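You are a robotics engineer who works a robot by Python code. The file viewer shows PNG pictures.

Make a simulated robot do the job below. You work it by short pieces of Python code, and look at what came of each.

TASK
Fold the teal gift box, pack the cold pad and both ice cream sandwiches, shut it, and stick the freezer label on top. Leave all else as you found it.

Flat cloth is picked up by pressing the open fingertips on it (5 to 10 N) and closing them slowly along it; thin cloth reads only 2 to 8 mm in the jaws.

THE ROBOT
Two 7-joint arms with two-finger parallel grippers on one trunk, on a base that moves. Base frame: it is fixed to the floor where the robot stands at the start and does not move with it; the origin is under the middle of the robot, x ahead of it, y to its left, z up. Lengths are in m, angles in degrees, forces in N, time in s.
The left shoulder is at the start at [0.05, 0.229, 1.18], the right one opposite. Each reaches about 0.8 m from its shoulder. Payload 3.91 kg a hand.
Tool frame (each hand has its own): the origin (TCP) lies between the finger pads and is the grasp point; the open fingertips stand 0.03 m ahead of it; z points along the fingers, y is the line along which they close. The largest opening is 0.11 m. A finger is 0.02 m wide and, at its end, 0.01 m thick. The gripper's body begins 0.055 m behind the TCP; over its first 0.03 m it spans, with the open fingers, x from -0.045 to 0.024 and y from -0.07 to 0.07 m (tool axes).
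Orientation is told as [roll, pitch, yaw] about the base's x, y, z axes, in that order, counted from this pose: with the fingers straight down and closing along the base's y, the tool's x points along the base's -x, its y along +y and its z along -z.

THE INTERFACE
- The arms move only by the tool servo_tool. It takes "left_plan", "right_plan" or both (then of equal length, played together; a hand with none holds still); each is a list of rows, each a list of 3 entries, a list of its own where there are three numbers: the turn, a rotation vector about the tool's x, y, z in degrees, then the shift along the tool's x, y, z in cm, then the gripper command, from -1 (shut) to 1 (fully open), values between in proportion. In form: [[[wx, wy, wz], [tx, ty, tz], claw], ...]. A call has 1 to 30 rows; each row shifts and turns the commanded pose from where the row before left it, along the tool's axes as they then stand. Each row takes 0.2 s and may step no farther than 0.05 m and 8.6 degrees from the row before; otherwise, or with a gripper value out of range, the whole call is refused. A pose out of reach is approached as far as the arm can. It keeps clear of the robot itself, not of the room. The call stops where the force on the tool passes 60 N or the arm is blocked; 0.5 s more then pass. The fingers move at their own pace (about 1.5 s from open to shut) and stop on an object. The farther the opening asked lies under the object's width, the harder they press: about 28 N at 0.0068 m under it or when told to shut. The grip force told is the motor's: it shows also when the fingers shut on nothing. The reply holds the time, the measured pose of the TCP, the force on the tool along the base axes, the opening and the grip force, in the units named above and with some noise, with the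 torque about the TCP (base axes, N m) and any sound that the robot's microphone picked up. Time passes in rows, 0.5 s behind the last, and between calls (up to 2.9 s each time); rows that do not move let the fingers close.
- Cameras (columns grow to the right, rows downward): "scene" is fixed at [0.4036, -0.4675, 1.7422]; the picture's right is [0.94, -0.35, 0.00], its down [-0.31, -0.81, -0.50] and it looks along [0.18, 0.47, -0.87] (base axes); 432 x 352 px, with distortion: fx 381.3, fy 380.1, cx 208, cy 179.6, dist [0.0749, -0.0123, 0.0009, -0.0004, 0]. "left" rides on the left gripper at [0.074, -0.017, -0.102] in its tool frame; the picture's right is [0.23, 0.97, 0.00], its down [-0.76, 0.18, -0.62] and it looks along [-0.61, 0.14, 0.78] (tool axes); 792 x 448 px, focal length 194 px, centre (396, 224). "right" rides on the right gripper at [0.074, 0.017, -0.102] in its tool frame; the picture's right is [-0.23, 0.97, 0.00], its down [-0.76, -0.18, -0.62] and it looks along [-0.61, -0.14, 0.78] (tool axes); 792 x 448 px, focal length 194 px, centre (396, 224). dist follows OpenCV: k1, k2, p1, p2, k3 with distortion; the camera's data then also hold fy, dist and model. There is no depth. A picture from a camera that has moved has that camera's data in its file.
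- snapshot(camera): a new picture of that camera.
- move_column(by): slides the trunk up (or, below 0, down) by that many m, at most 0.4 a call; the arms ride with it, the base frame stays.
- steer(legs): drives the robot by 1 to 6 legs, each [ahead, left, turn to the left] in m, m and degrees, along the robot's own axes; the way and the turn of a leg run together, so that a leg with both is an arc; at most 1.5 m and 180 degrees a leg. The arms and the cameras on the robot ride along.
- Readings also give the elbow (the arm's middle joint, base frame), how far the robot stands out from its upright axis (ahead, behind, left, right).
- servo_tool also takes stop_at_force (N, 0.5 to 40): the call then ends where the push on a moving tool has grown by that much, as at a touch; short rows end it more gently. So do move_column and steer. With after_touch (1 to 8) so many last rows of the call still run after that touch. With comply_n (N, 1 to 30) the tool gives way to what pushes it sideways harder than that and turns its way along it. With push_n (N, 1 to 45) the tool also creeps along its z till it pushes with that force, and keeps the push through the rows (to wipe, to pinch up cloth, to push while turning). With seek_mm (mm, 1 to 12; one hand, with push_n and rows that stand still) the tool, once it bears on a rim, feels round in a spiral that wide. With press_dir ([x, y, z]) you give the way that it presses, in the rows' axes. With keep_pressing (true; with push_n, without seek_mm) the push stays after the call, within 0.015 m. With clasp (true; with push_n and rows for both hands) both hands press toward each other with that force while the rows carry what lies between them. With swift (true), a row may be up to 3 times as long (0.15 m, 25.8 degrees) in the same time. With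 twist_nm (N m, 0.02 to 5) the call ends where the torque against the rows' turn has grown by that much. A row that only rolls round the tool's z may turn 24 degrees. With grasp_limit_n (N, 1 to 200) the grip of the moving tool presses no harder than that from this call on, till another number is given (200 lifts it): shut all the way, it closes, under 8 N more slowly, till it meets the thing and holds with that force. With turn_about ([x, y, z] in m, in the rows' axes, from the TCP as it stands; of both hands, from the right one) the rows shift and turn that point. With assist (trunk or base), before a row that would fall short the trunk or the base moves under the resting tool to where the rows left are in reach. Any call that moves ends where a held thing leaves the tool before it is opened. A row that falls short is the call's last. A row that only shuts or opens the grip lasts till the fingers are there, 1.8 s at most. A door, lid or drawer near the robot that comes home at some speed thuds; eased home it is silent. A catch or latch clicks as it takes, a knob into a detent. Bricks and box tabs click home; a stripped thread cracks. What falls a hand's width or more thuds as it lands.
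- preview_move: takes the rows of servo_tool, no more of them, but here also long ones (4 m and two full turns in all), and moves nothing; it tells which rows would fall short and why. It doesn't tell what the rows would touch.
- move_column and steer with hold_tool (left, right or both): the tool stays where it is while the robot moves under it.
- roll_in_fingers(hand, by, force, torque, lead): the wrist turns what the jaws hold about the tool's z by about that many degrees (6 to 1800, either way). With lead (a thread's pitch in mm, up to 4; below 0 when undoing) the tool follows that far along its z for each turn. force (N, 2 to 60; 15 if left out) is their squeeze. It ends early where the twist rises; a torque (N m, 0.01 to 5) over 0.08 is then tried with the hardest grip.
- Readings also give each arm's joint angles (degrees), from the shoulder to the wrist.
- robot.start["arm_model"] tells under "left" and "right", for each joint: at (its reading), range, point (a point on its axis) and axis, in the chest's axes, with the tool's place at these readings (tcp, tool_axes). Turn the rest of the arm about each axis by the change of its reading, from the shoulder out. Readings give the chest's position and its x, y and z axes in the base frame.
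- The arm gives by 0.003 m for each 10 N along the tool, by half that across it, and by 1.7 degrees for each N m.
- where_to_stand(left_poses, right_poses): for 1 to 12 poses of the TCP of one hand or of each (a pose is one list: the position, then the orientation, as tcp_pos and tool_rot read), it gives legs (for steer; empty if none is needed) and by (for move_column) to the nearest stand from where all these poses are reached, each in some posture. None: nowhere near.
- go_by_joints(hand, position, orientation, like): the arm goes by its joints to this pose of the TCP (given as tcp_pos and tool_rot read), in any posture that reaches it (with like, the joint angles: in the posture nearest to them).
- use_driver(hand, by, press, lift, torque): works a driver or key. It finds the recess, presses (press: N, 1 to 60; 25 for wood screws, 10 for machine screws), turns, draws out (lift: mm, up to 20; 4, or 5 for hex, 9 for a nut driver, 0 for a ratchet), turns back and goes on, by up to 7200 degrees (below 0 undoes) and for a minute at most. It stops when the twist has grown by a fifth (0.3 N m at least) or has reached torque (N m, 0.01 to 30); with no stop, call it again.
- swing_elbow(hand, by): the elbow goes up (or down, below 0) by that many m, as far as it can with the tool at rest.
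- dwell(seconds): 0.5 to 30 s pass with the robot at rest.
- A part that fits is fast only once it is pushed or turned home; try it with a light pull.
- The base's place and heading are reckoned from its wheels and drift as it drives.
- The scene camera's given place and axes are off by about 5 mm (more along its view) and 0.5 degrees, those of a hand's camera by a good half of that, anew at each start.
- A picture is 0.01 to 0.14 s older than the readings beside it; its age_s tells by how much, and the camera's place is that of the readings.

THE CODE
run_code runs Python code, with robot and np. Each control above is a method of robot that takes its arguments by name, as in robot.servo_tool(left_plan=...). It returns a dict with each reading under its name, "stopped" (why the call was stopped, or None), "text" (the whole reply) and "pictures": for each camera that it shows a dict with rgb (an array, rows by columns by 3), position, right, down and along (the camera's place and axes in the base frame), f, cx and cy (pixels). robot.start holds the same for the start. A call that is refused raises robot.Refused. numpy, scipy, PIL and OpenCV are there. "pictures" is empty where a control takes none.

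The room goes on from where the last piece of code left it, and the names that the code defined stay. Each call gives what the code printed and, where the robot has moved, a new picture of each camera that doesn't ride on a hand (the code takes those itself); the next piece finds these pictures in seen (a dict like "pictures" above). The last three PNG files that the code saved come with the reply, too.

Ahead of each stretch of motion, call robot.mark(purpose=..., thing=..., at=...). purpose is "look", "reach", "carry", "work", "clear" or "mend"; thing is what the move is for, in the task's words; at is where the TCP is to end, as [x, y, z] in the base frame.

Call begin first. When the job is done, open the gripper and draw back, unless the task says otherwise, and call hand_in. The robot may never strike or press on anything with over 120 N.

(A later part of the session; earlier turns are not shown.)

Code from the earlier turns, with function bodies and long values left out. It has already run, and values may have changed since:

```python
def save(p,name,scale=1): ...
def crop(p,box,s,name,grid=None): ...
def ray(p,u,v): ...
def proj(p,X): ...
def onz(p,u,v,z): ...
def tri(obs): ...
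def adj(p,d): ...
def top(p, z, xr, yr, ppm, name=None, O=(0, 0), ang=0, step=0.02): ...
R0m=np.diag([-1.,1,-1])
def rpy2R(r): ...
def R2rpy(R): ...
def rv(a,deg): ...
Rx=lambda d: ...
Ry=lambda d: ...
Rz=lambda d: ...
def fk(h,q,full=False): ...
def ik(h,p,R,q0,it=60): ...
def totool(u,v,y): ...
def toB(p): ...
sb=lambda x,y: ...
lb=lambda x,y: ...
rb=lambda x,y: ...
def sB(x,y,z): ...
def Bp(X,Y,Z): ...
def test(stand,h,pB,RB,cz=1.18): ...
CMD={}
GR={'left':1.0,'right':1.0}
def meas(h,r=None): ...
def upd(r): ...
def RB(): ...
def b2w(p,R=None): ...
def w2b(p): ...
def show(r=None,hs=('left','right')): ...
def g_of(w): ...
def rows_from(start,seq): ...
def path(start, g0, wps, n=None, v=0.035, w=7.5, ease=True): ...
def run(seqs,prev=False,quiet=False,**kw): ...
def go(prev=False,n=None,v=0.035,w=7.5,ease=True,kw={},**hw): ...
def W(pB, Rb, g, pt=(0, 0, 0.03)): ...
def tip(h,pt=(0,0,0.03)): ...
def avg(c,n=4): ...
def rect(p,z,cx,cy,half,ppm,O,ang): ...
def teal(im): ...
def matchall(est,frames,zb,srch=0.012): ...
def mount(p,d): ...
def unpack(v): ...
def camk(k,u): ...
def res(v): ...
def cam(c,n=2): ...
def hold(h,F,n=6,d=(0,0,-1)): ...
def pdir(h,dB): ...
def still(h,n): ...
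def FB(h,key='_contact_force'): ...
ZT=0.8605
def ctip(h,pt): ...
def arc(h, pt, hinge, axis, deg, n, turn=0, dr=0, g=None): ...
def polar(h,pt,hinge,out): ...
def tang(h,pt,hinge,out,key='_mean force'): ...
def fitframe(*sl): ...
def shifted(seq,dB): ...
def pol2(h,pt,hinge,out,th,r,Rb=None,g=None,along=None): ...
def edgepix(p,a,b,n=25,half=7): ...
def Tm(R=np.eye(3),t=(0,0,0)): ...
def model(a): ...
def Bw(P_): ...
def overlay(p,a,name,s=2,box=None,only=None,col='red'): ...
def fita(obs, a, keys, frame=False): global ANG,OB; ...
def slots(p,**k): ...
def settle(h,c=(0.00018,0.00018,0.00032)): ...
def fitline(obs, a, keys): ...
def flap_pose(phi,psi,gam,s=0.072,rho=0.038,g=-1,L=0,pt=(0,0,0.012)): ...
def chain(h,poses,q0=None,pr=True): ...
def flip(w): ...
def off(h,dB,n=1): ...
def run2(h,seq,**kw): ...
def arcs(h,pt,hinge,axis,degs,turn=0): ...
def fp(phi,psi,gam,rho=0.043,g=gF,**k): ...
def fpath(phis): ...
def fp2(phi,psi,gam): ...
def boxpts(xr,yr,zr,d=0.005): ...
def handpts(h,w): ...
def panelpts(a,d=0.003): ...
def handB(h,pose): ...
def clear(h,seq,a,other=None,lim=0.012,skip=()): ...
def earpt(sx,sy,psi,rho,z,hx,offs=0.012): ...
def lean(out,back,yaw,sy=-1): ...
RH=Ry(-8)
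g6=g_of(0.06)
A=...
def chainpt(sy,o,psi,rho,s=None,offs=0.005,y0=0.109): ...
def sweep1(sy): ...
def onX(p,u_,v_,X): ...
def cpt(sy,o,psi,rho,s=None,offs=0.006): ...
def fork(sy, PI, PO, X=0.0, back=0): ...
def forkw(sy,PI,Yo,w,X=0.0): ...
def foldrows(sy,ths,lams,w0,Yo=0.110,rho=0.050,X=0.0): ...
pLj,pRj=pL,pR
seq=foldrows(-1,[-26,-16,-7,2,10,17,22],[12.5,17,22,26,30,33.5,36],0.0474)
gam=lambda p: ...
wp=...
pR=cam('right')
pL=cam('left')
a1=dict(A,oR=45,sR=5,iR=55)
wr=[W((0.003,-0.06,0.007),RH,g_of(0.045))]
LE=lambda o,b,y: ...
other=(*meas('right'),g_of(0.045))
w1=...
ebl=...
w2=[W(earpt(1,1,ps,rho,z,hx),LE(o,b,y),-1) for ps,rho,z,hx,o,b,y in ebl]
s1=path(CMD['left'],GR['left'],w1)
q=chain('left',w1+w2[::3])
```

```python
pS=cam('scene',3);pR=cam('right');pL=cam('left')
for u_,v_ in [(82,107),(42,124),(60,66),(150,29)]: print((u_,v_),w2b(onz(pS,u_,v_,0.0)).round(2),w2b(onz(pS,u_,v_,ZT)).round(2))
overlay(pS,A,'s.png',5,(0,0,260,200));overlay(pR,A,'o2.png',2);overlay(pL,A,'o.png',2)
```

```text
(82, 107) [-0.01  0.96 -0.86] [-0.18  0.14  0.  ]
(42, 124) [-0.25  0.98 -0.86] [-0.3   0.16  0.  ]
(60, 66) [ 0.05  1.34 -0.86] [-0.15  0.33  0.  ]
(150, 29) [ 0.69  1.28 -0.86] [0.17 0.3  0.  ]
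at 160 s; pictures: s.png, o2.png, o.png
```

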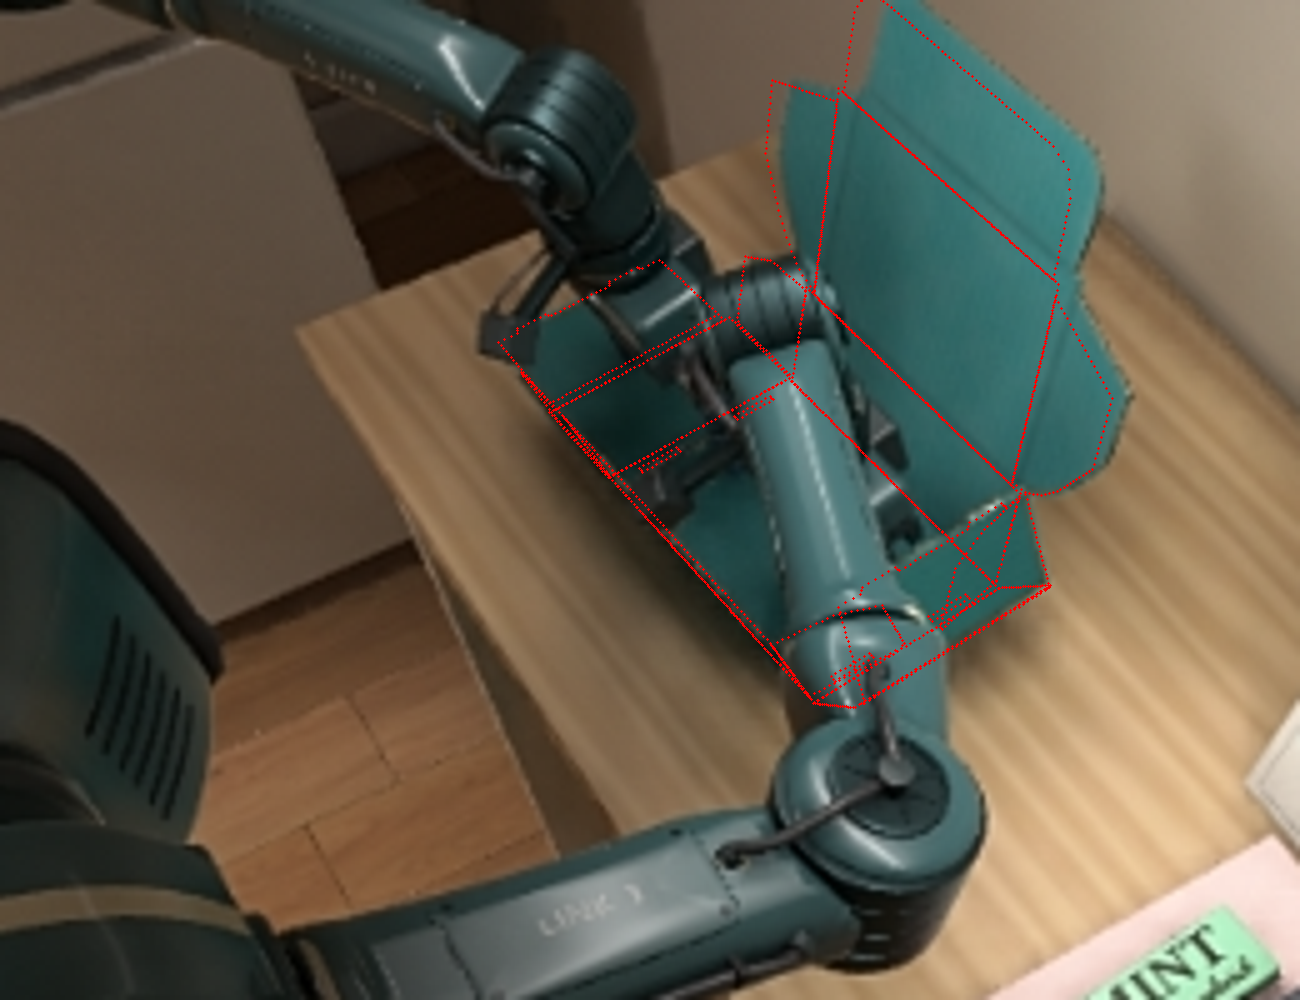

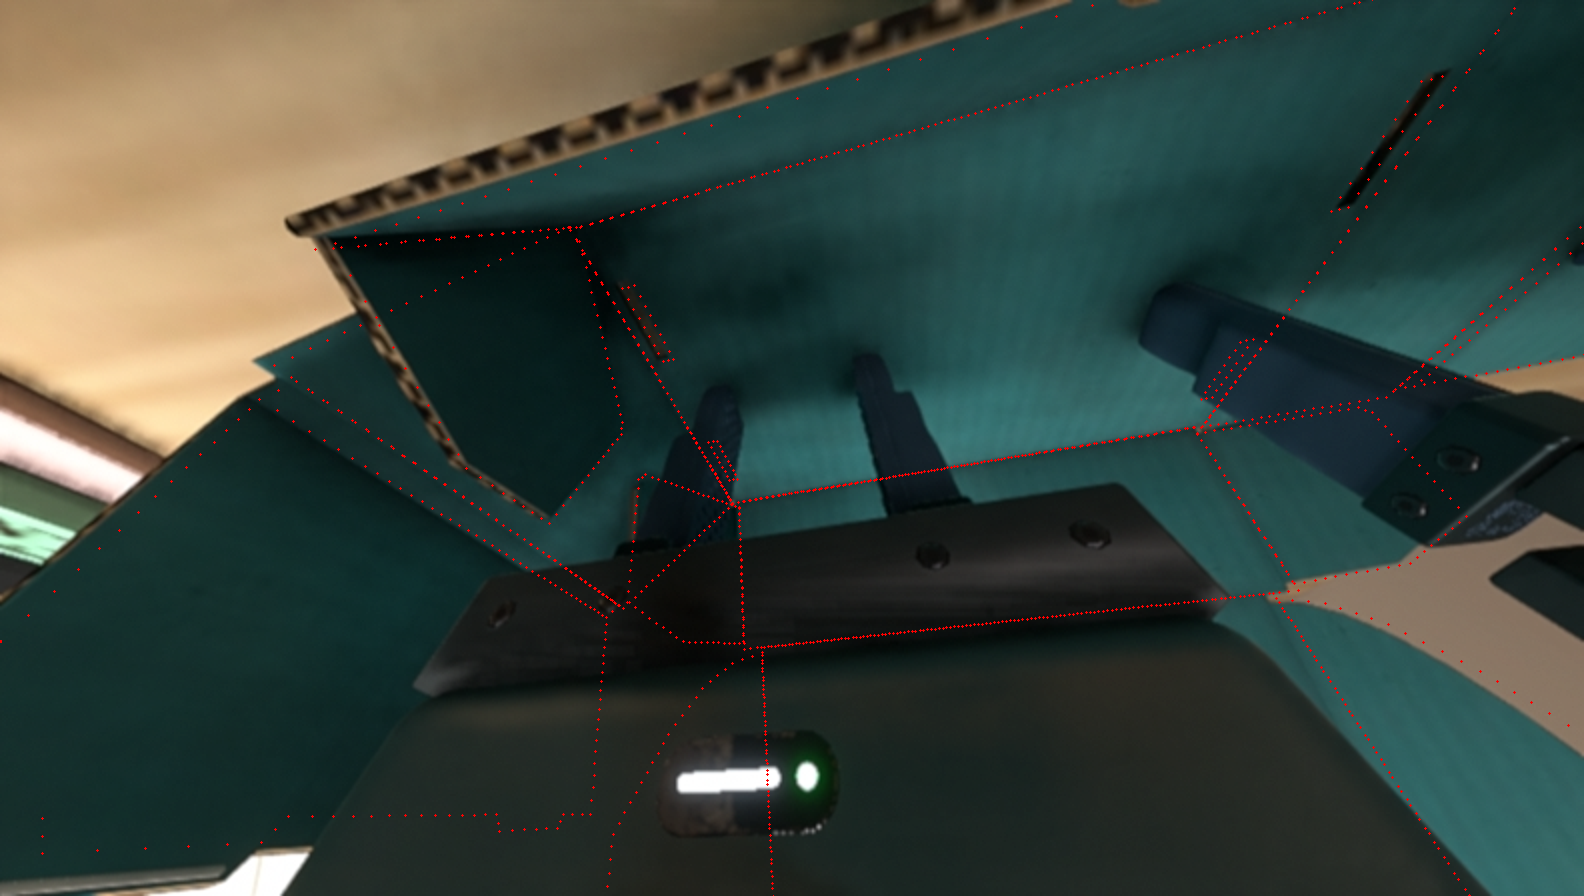

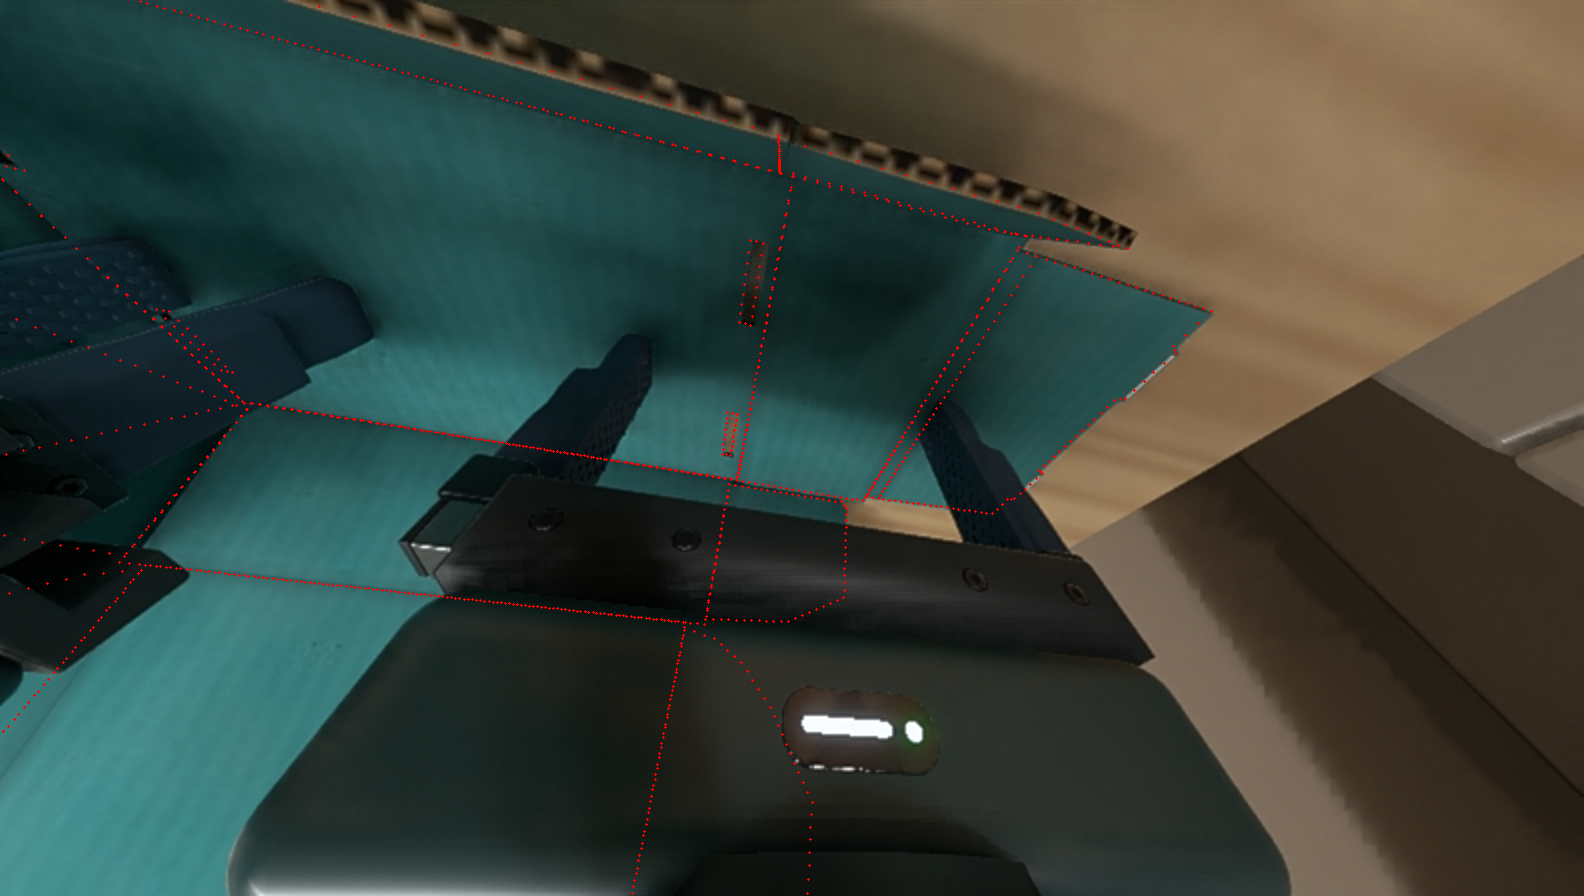

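```python
A.update(L=-3,F=74)
robot.mark(purpose='reach',thing='teal gift box: left back ear',at=[float(x) for x in w1[-1][0]])
go(left=w1[:5])
print(tip('left'),FB('right'))
pL=cam('left');overlay(pL,A,'o.png',2)
```

```text
left aim-meas mm [ 0.4 -3.4  6.2]
left B [0.0976 0.197  0.0413] rpyB [-33.8  42.9  45.2] F_B [ 0.3 -0.8  0.3] open 0.0001 gf 21.9 q [  69   48  -83   48  -40   76 -131]
t 164.1 stopped None chest [0.0907, 0.0886, 1.1784] ["left joints allow a turn about the tool's z of: [40.0, -320.0]"]
[0.0975 0.1732 0.023 ] [-3.75 -6.15 25.2 ]
at 164 s; pictures: scene, o.png
```

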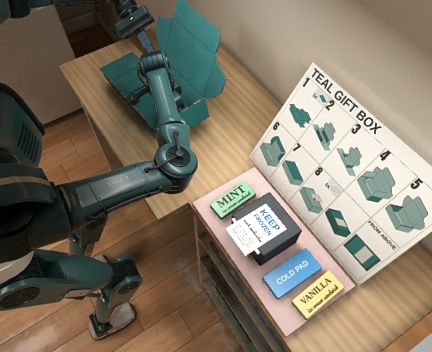

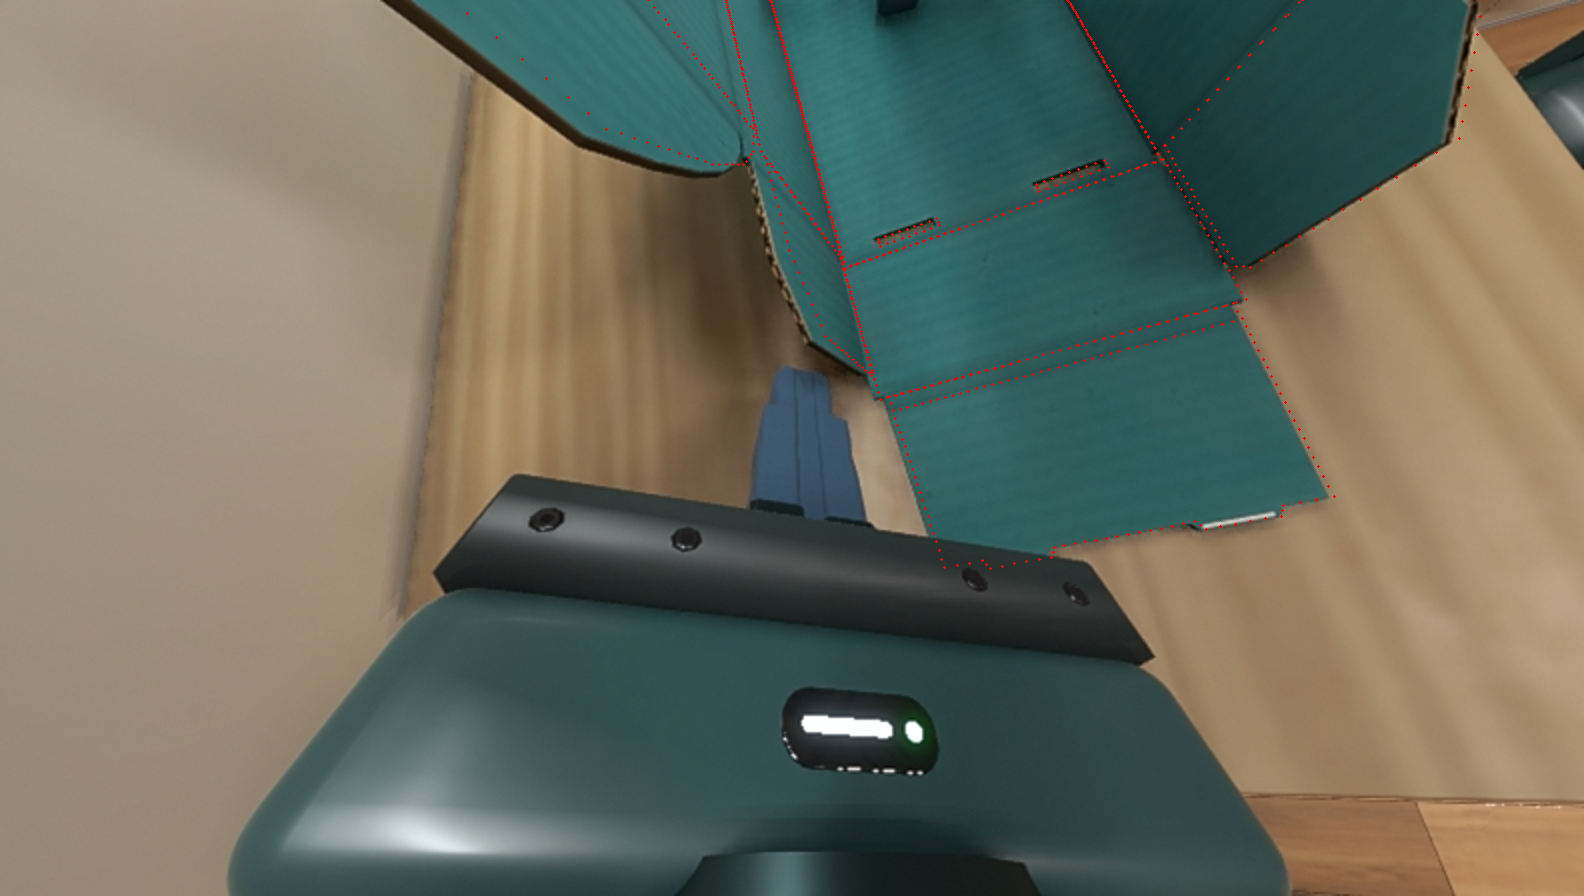

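```python
CMD['left']=meas('left')
w2=[W(earpt(1,1,ps,rho,z-0.002,hx),LE(o,b,y),-1) for ps,rho,z,hx,o,b,y in ebl]
w0=[W(earpt(1,1,-8,0.052,0.024,0.075),LE(51,0,-56),-1)]
robot.mark(purpose='work',thing='teal gift box: fold the left back ear in',at=[float(x) for x in w2[-1][0]])
sq=path(CMD['left'],GR['left'],w0+w2,w=7.0,v=0.014);print(len(sq))
r=run({'left':sq})
pL=cam('left');pR=cam('right');print(FB('right'),tip('right'))
overlay(pL,dict(A,eBL=140,B=80),'o.png',2);overlay(pR,dict(A,eBL=140,B=80),'o2.png',2)
```

```text
16
left aim-meas mm [1.8 0.6 1.4]
left B [0.0294 0.0939 0.041 ] rpyB [-20.8 -11.1   4.2] F_B [-0.4  0.5  0.3] open 0.0001 gf 21.5 q [  80   55  -96  101  -95   54 -127]
t 167.6 stopped None chest [0.0908, 0.0887, 1.1782] ["left joints allow a turn about the tool's z of: [40.0, -300.0]"]
[-3.57 -5.58 24.8 ] [ 0.0039 -0.0587  0.0033]
at 168 s; pictures: scene, o.png, o2.png
```

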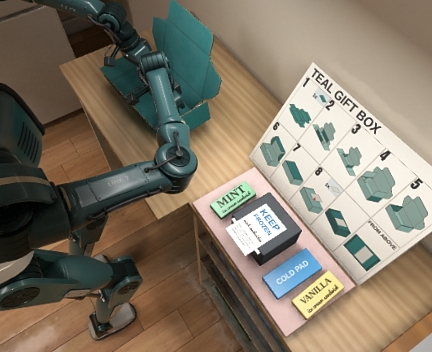

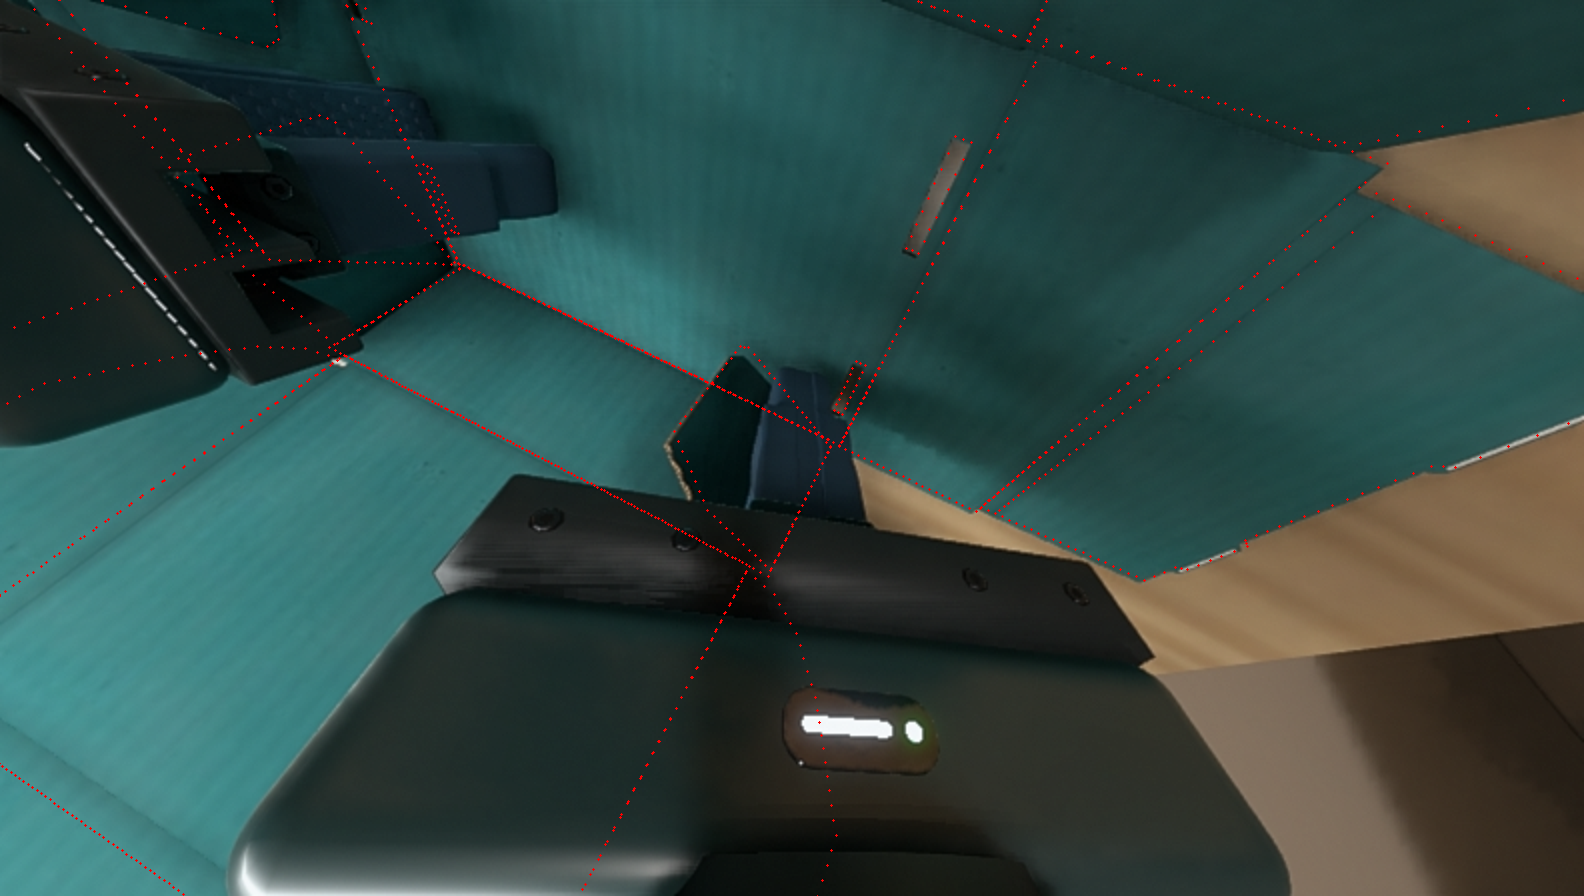

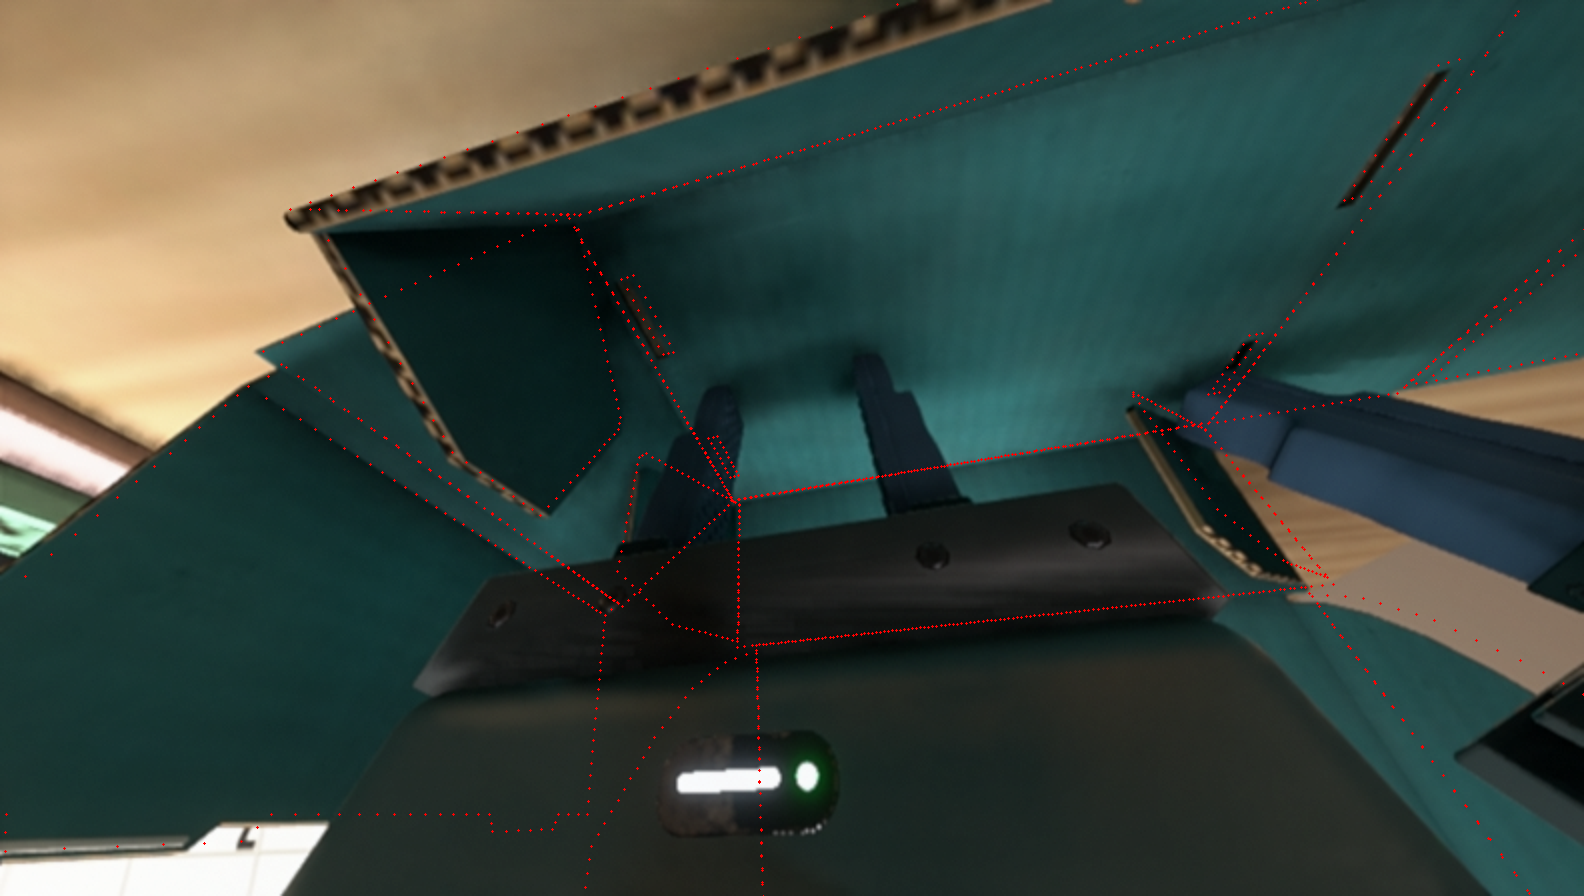

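```python
A.update(eBL=72)
w1=[W((0.026,0.112,0.017),LE(20,12,0),-1),W((0.012,0.15,0.02),LE(15,13,0),-1),W((-0.025,0.185,0.022),LE(8,17,0),-1),W((-0.07,0.195,0.021),LE(3,22,0),-1),W((-0.092,0.177,0.018),LE(0,25,0),-1),W(earpt(-1,1,-7,0.049,0.016,0.07),LE(0,25,0),-1)]
efl=[(10,.048,3,25),(30,.047,9,24),(50,.045,14,20),(70,.044,18,14),(88,.043,20,8),(104,.042,21,4),(119,.042,21,2),(134,.042,21,0)]
w2=[W(earpt(-1,1,ps,rho,0.016,0.07+0.003*(ps>90)),LE(o,b,0),-1) for ps,rho,o,b in efl]
other=(*meas('right'),g_of(0.045))
s1=path(CMD['left'],GR['left'],w1,v=0.026);clear('left',s1[3:],A,other=other,lim=0.008)
clear('left',w2,[dict(A,eFL=e[0],F=80) for e in efl],other=other,skip=[('fing','eFL')],lim=0.008)
chain('left',[w1[-1],w2[3],w2[-1]])
robot.mark(purpose='reach',thing='teal gift box: left front ear',at=[float(x) for x in w1[-1][0]])
run({'left':s1})
robot.mark(purpose='work',thing='teal gift box: fold the left front ear in',at=[float(x) for x in w2[-1][0]])
r=run({'left':path(CMD['left'],GR['left'],w2,v=0.014)},stop_at_force=9)
pL=cam('left');pR=cam('right');print(FB('right'),tip('right'))
overlay(pL,dict(A,eFL=140),'o.png',2);overlay(pR,dict(A,eFL=140),'o2.png',2)
```

```text
0 [0.008 0.155 0.02 ] []
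1 [-0.009  0.174  0.022] []
2 [-0.03   0.187  0.022] []
3 [-0.054  0.193  0.022] []
4 [-0.074  0.194  0.021] []
5 [-0.092  0.178  0.018] []
6 [-0.092  0.161  0.017] []
7 [-0.088  0.152  0.016] ['fing-eFL 7']
0 [-0.073  0.154  0.016] []
1 [-0.057  0.151  0.016] []
2 [-0.043  0.143  0.016] []
3 [-0.033  0.131  0.016] []
4 [-0.027  0.118  0.016] []
5 [-0.029  0.106  0.016] []
6 [-0.03   0.095  0.016] []
7 [-0.034  0.084  0.016] []
[  74   71  -99  138 -136   73  -99] err 0.000 tcp [-0.101  0.152  0.043] wrist [-0.18  0.15  0.22] elbow [-0.28  0.43  0.28] cam [-0.21  0.13  0.1 ]
[  73   70  -90  118 -105   56 -122] err 0.000 tcp [-0.04   0.14   0.044] wrist [-0.09  0.2   0.22] elbow [-0.27  0.43  0.28] cam [-0.14  0.15  0.13]
[  72   59  -86  107  -89   65 -129] err 0.000 tcp [-0.034  0.095  0.044] wrist [-0.03  0.16  0.22] elbow [-0.22  0.39  0.27] cam [-0.11  0.12  0.15]
left aim-meas mm [ 1.1 -0.6  0.4]
left B [-0.1017  0.1523  0.0428] rpyB [  0.6 -25.   -0.4] F_B [ 1.  -0.5 -0.4] open 0.0001 gf 21.9 q [  80   70 -105  138 -136   72  -98]
t 170.3 stopped None chest [0.0897, 0.0878, 1.1765] ["left joints allow a turn about the tool's z of: [80.0, -280.0]"]
left aim-meas mm [-1.4  0.   2.1]
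left B [-0.0331  0.0947  0.0419] rpyB [-20.6   0.   -0. ] F_B [ 0.8  0.4 -0.6] open 0.0001 gf 21.6 q [  81   58  -97  107  -86   61 -130]
t 175.3 stopped None chest [0.0898, 0.0879, 1.1765] ["left joints allow a turn about the tool's z of: [40.0, -300.0]"]
[-3.64 -5.14 25.  ] [ 0.0034 -0.0594  0.0044]
at 175 s; pictures: scene, o.png, o2.png
```

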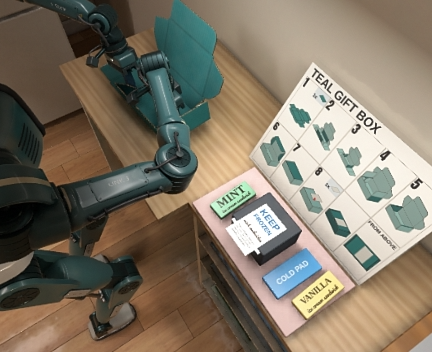

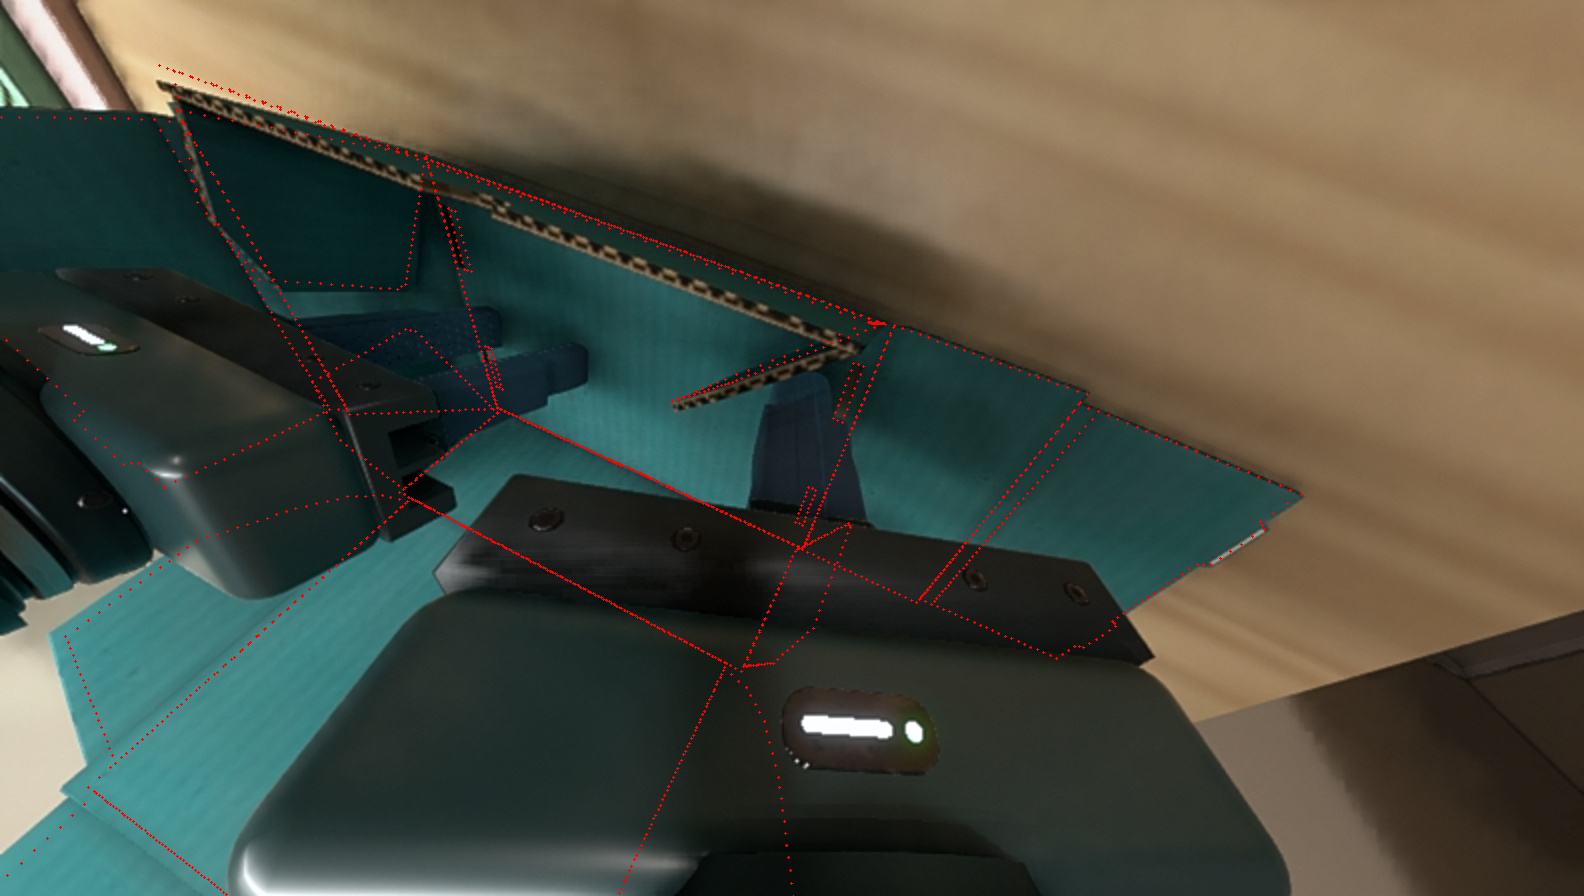

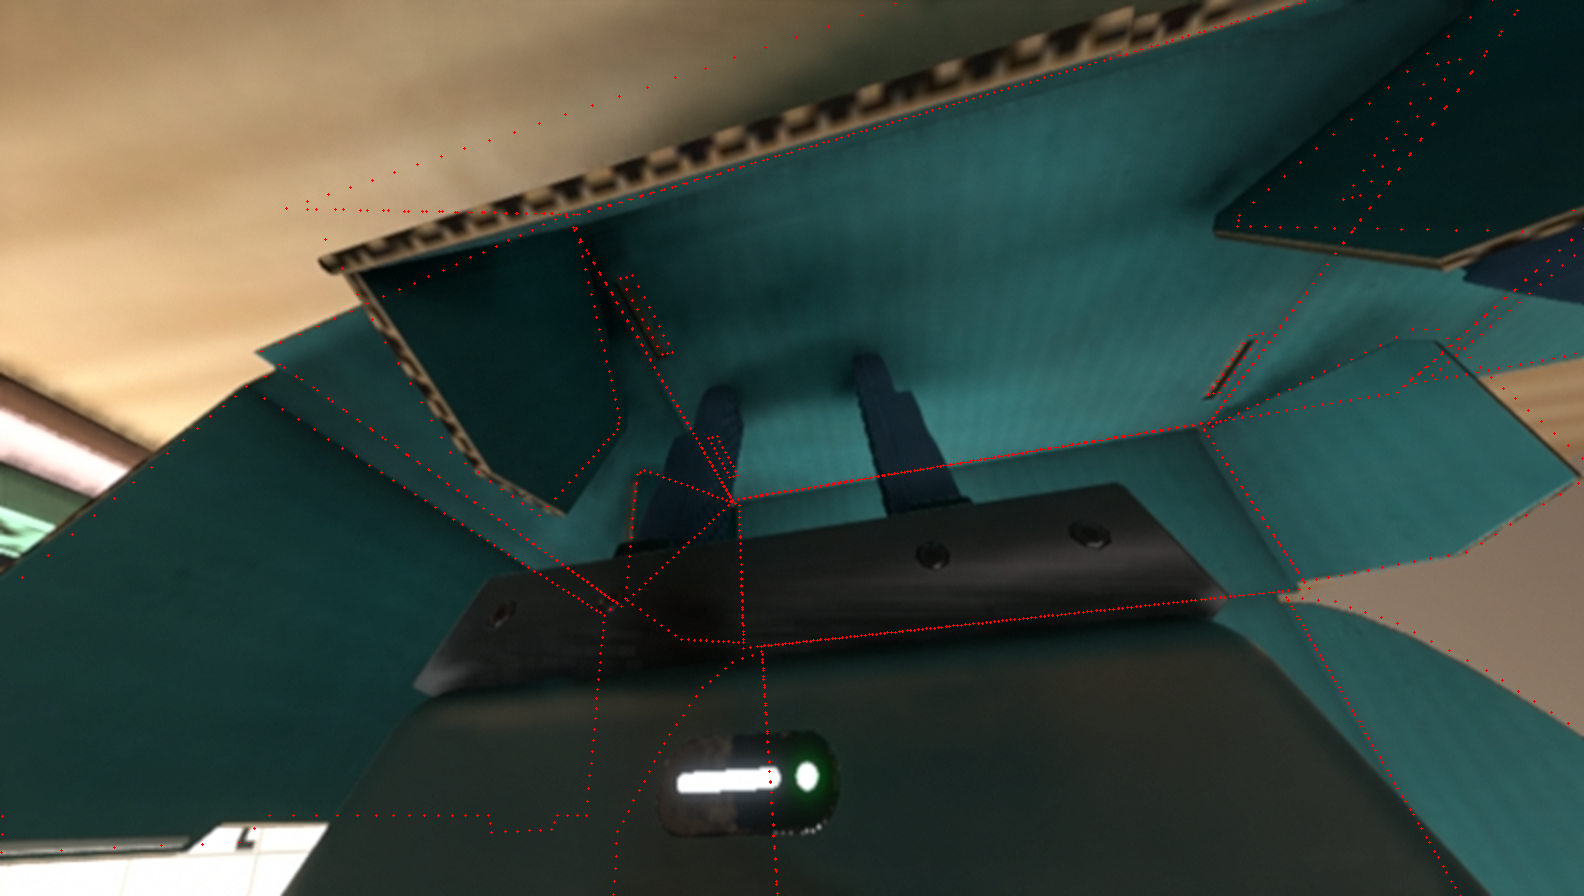

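```python
A.update(eFL=73,F=75)
PH=(-0.01,0,0.018);RHo=lean(72,0,90,1);print(RHo@R0m)
w1=[W((-0.026,0.108,0.017),LE(21,2,0),-1),W((-0.024,0.14,0.025),lean(24,2,6,1),-1),W((-0.015,0.16,0.06),lean(38,0,35,1),-0.4),W((0,0.145,0.09),lean(60,0,72,1),0.4),W((0,0.119,0.088),RHo,g_of(0.088),PH)]
s1=path(CMD['left'],GR['left'],w1,v=0.03);print(len(s1));clear('left',s1[3:],A,other=other,lim=0.01)
robot.mark(purpose='reach',thing='teal gift box: tops of both left ears',at=[float(x) for x in w1[-1][0]])
run({'left':s1})
pL=cam('left');pR=cam('right');print(FB('right'),tip('left',PH))
overlay(pL,A,'o.png',2);overlay(pR,A,'o2.png',2)
```

```text
[[-0.     -1.      0.    ]
 [-0.309   0.     -0.9511]
 [ 0.9511 -0.     -0.309 ]]
17
0 [-0.021  0.149  0.034] []
1 [-0.019  0.156  0.042] []
2 [-0.017  0.159  0.051] []
3 [-0.015  0.16   0.058] []
4 [-0.015  0.159  0.064] []
5 [-0.013  0.157  0.071] []
6 [-0.011  0.154  0.077] []
7 [-0.008  0.151  0.082] []
8 [-0.004  0.148  0.087] []
9 [-0.001  0.145  0.09 ] []
10 [0.001 0.139 0.092] []
11 [0.001 0.124 0.093] []
12 [0.    0.111 0.094] []
13 [-0.     0.104  0.094] []
left aim-meas mm [0.3 1.  1.8]
left B [-0.0003  0.1321  0.1013] rpyB [ 0.1 71.5 90. ] F_B [-0.2 -0.  -0.5] open 0.0879 gf 0.1 q [  71   67  -93   87  -16   60 -104]
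t 179.3 stopped None chest [0.0912, 0.0892, 1.1763] ["left joints allow a turn about the tool's z of: [80.0, -300.0]"]
[-2.85 -4.97 24.3 ] [-0.0004  0.1182  0.0861]
at 179 s; pictures: scene, o.png, o2.png
```

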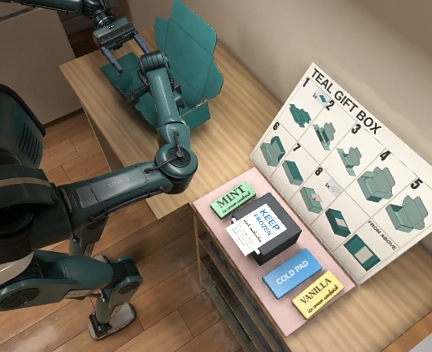

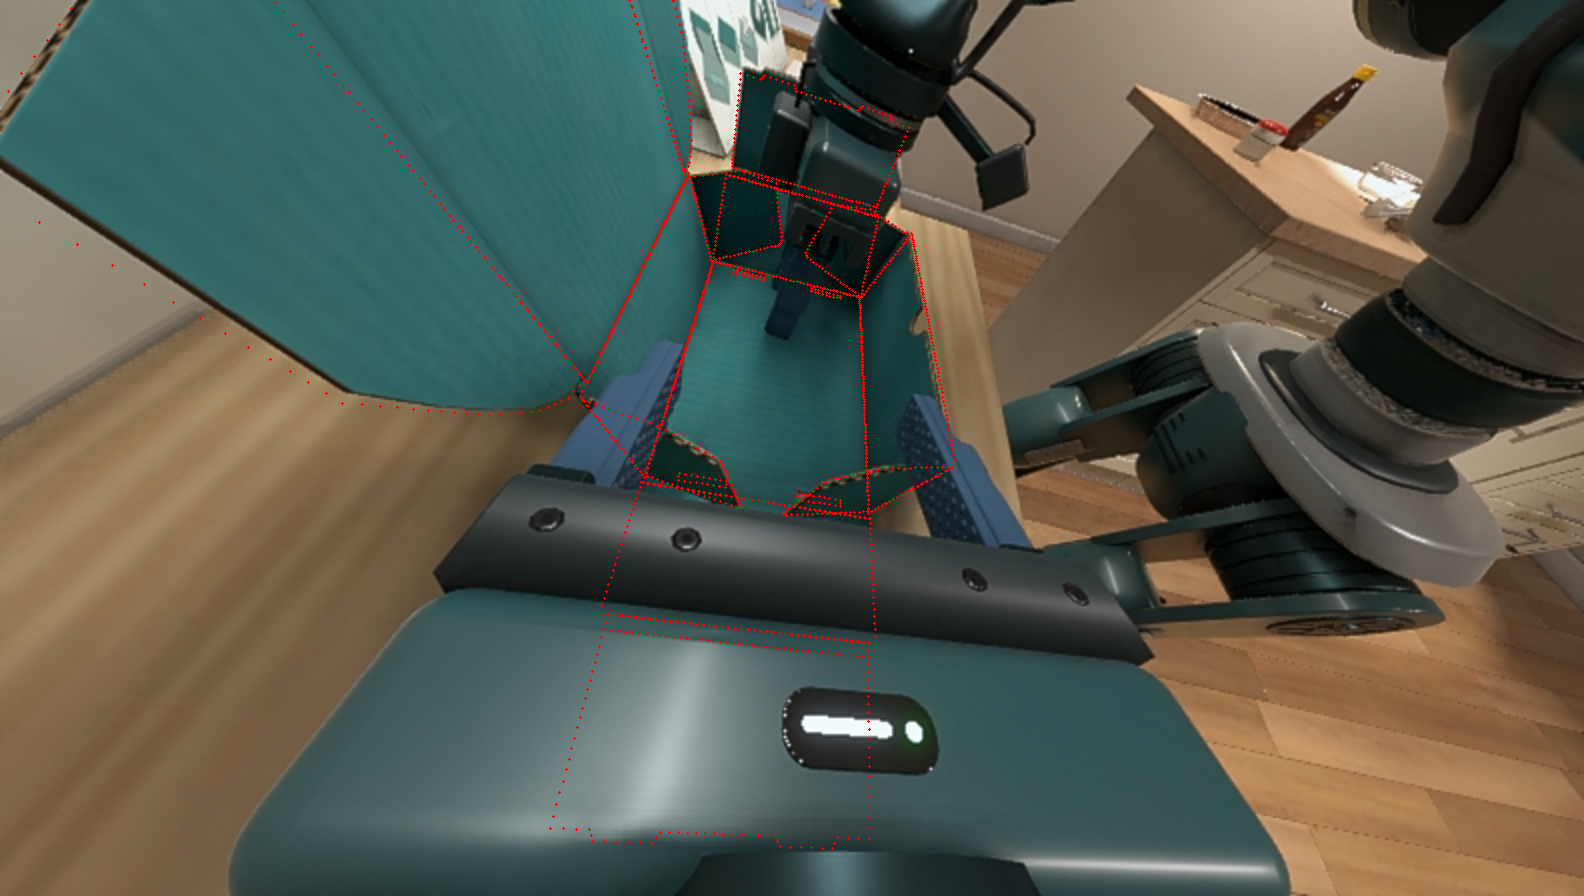

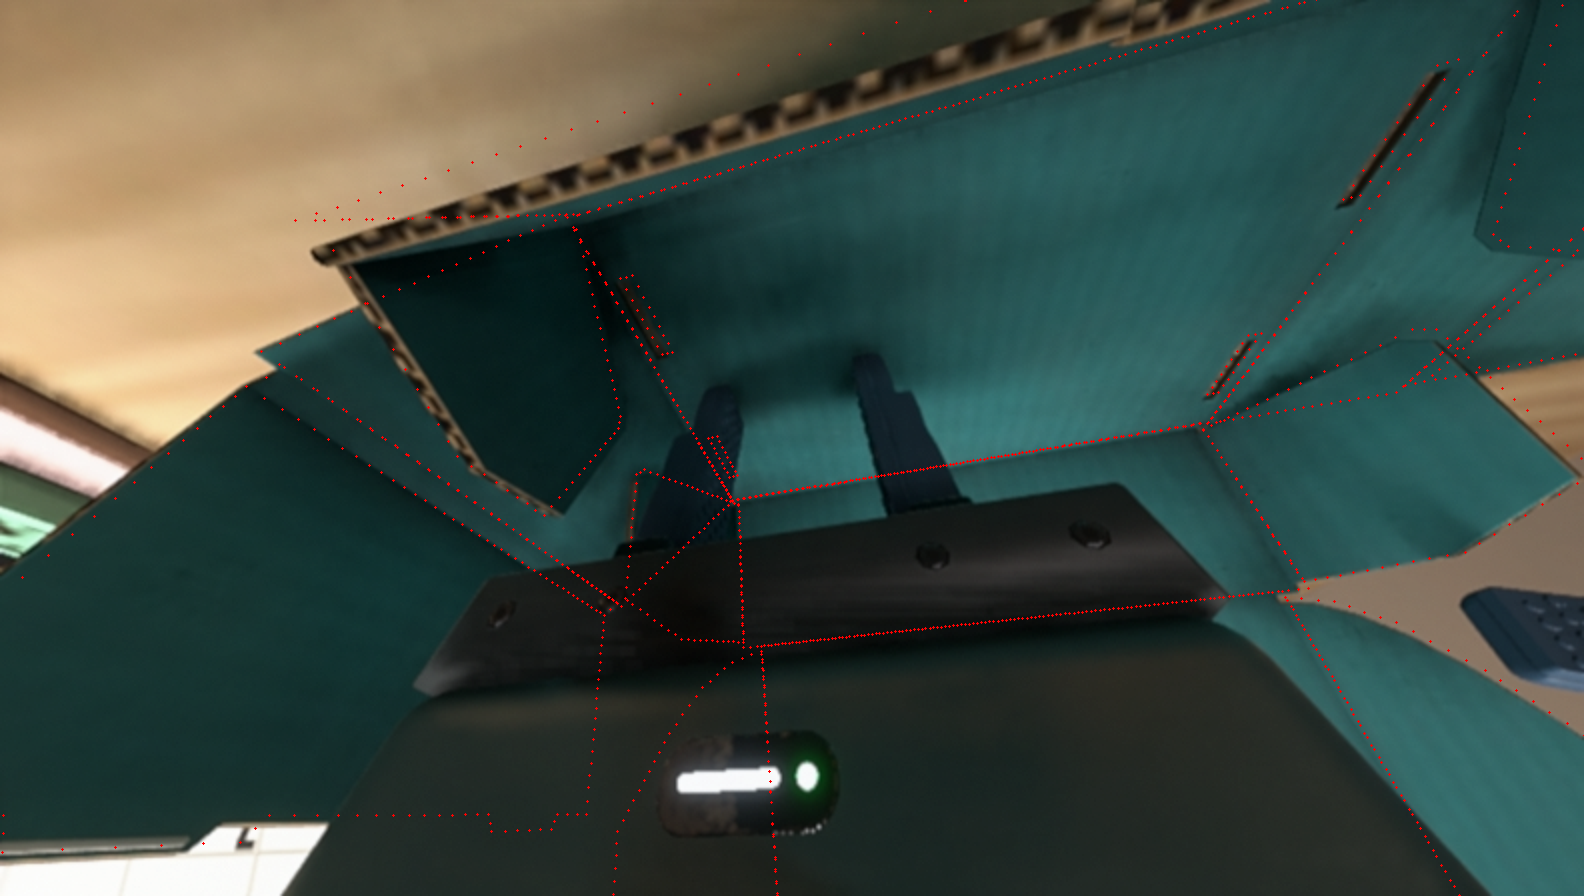

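```python
CMD['left']=meas('left');g88=g_of(0.088)
robot.mark(purpose='work',thing='teal gift box: draw the front and back walls upright by the left ears',at=[float(x) for x in W((0,0.117,0.065),RHo,0,PH)[0]])
r=run({'left':[W((0,0.1175,z),RHo,g88,PH) for z in (0.081,0.077,0.0745,0.072,0.0695,0.067)]},stop_at_force=2.5)
print(tip('left',PH),FB('left'))
pL=cam('left');overlay(pL,A,'o.png',5,(260,140,520,300))
```

```text
left aim-meas mm [-1.7  1.4 -4.2]
left B [0.0017 0.1302 0.0863] rpyB [-0.1 71.9 89.8] F_B [-0.6 -0.3  0.9] open 0.0879 gf 0.4 q [  69   66  -92   85  -16   60 -106]
t 181.2 stopped stopped in row 6 (left hand): the force on the tool changed by as much as was asked; the commanded pose now lies on the row's line, as far along as the tool got chest [0.0912, 0.0892, 1.1762] ["left joints allow a turn about the tool's z of: [70.0, -300.0]", "stopped in row 6 (left hand): the force on the tool changed by as much as was asked; the commanded pose now lies on the row's line, as far along as the tool got"]
[0.0017 0.1162 0.0712] [-0.63 -0.32  0.9 ]
at 181 s; pictures: scene, o.png
```

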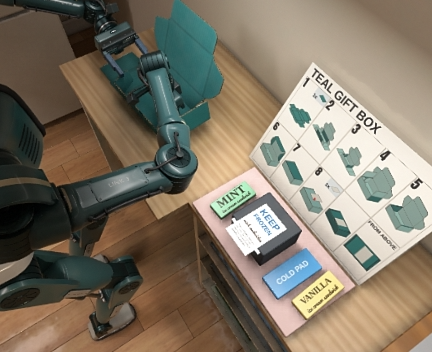

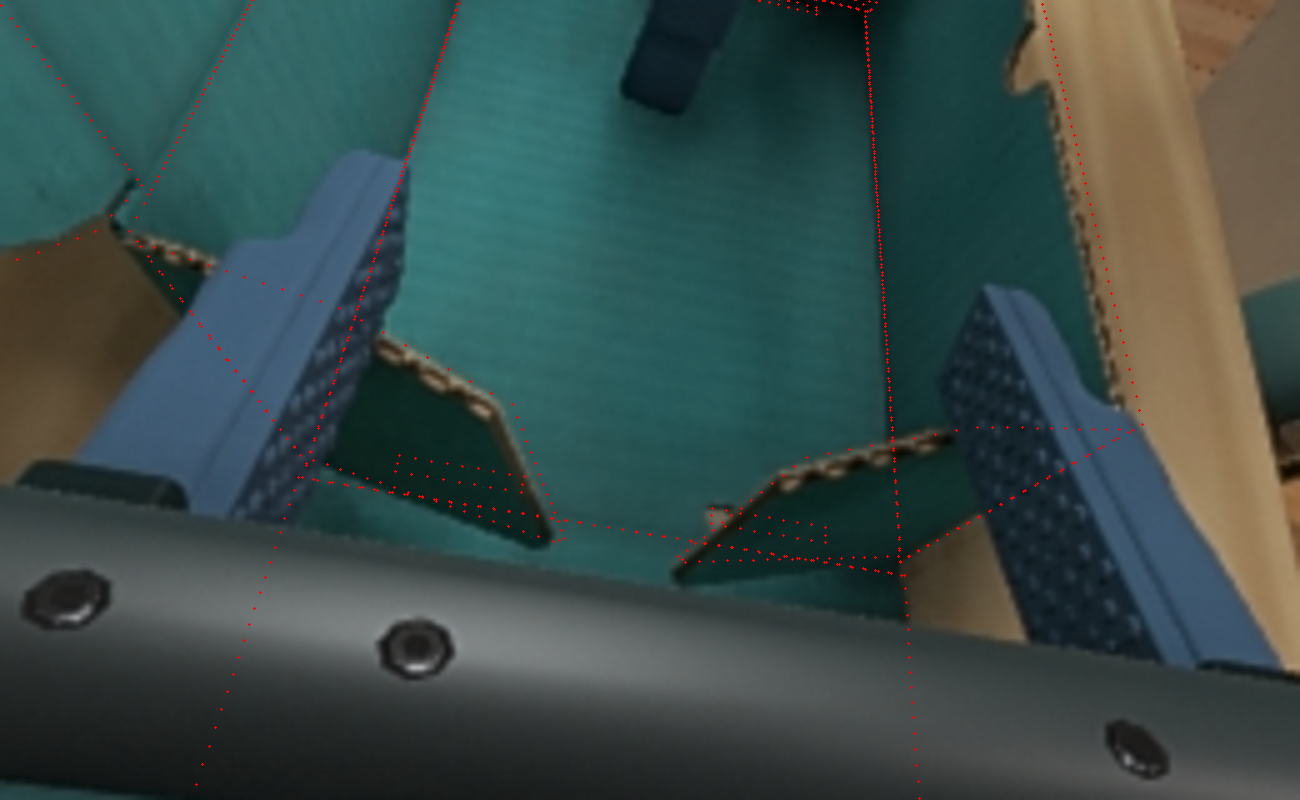

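```python
Bs=np.linspace(70,93,50);Xc=0.0663+.064*np.cos(np.radians(Bs))-.035*np.sin(np.radians(Bs));Zc=.001+.064*np.sin(np.radians(Bs))+.035*np.cos(np.radians(Bs))
t0=tip('left',PH);CMD['left']=meas('left')
ws=np.linspace(0.088,0.044,11);zz=np.interp(-(0.0525-(0.088-ws)/2),-Xc,Zc);zz=zz-zz[0]+t0[2]-0.0009;print(zz.round(4))
seq=[W((0.0015,t0[1],z),RHo,g_of(w),PH) for w,z in zip(ws,zz)]
r=run({'left':seq+[seq[-1]]*2})
print(tip('left',PH),FB('left','_mean force'))
pL=cam('left');pR=cam('right');a1=dict(A,F=90,B=90,eFR=85,eBR=85)
overlay(pL,a1,'o.png',4,(260,30,560,290));overlay(pR,a1,'o2.png',2)
```

```text
[0.0703 0.0698 0.0693 0.0687 0.068  0.0673 0.0664 0.0655 0.0645 0.0634 0.0622]
left aim-meas mm [ 1.8 -1.2 -0.2]
left B [-0.0003  0.1313  0.0775] rpyB [-0.3 72.3 89.8] F_B [-0.3  0.3  2.5] open 0.0436 gf 0.2 q [  67   66  -92   84  -15   60 -108]
t 184.6 stopped None chest [0.0911, 0.0892, 1.1763] ["left joints allow a turn about the tool's z of: [70.0, -300.0]"]
[-0.0003  0.1172  0.0625] [0.07 0.22 1.77]
at 185 s; pictures: scene, o.png, o2.png
```

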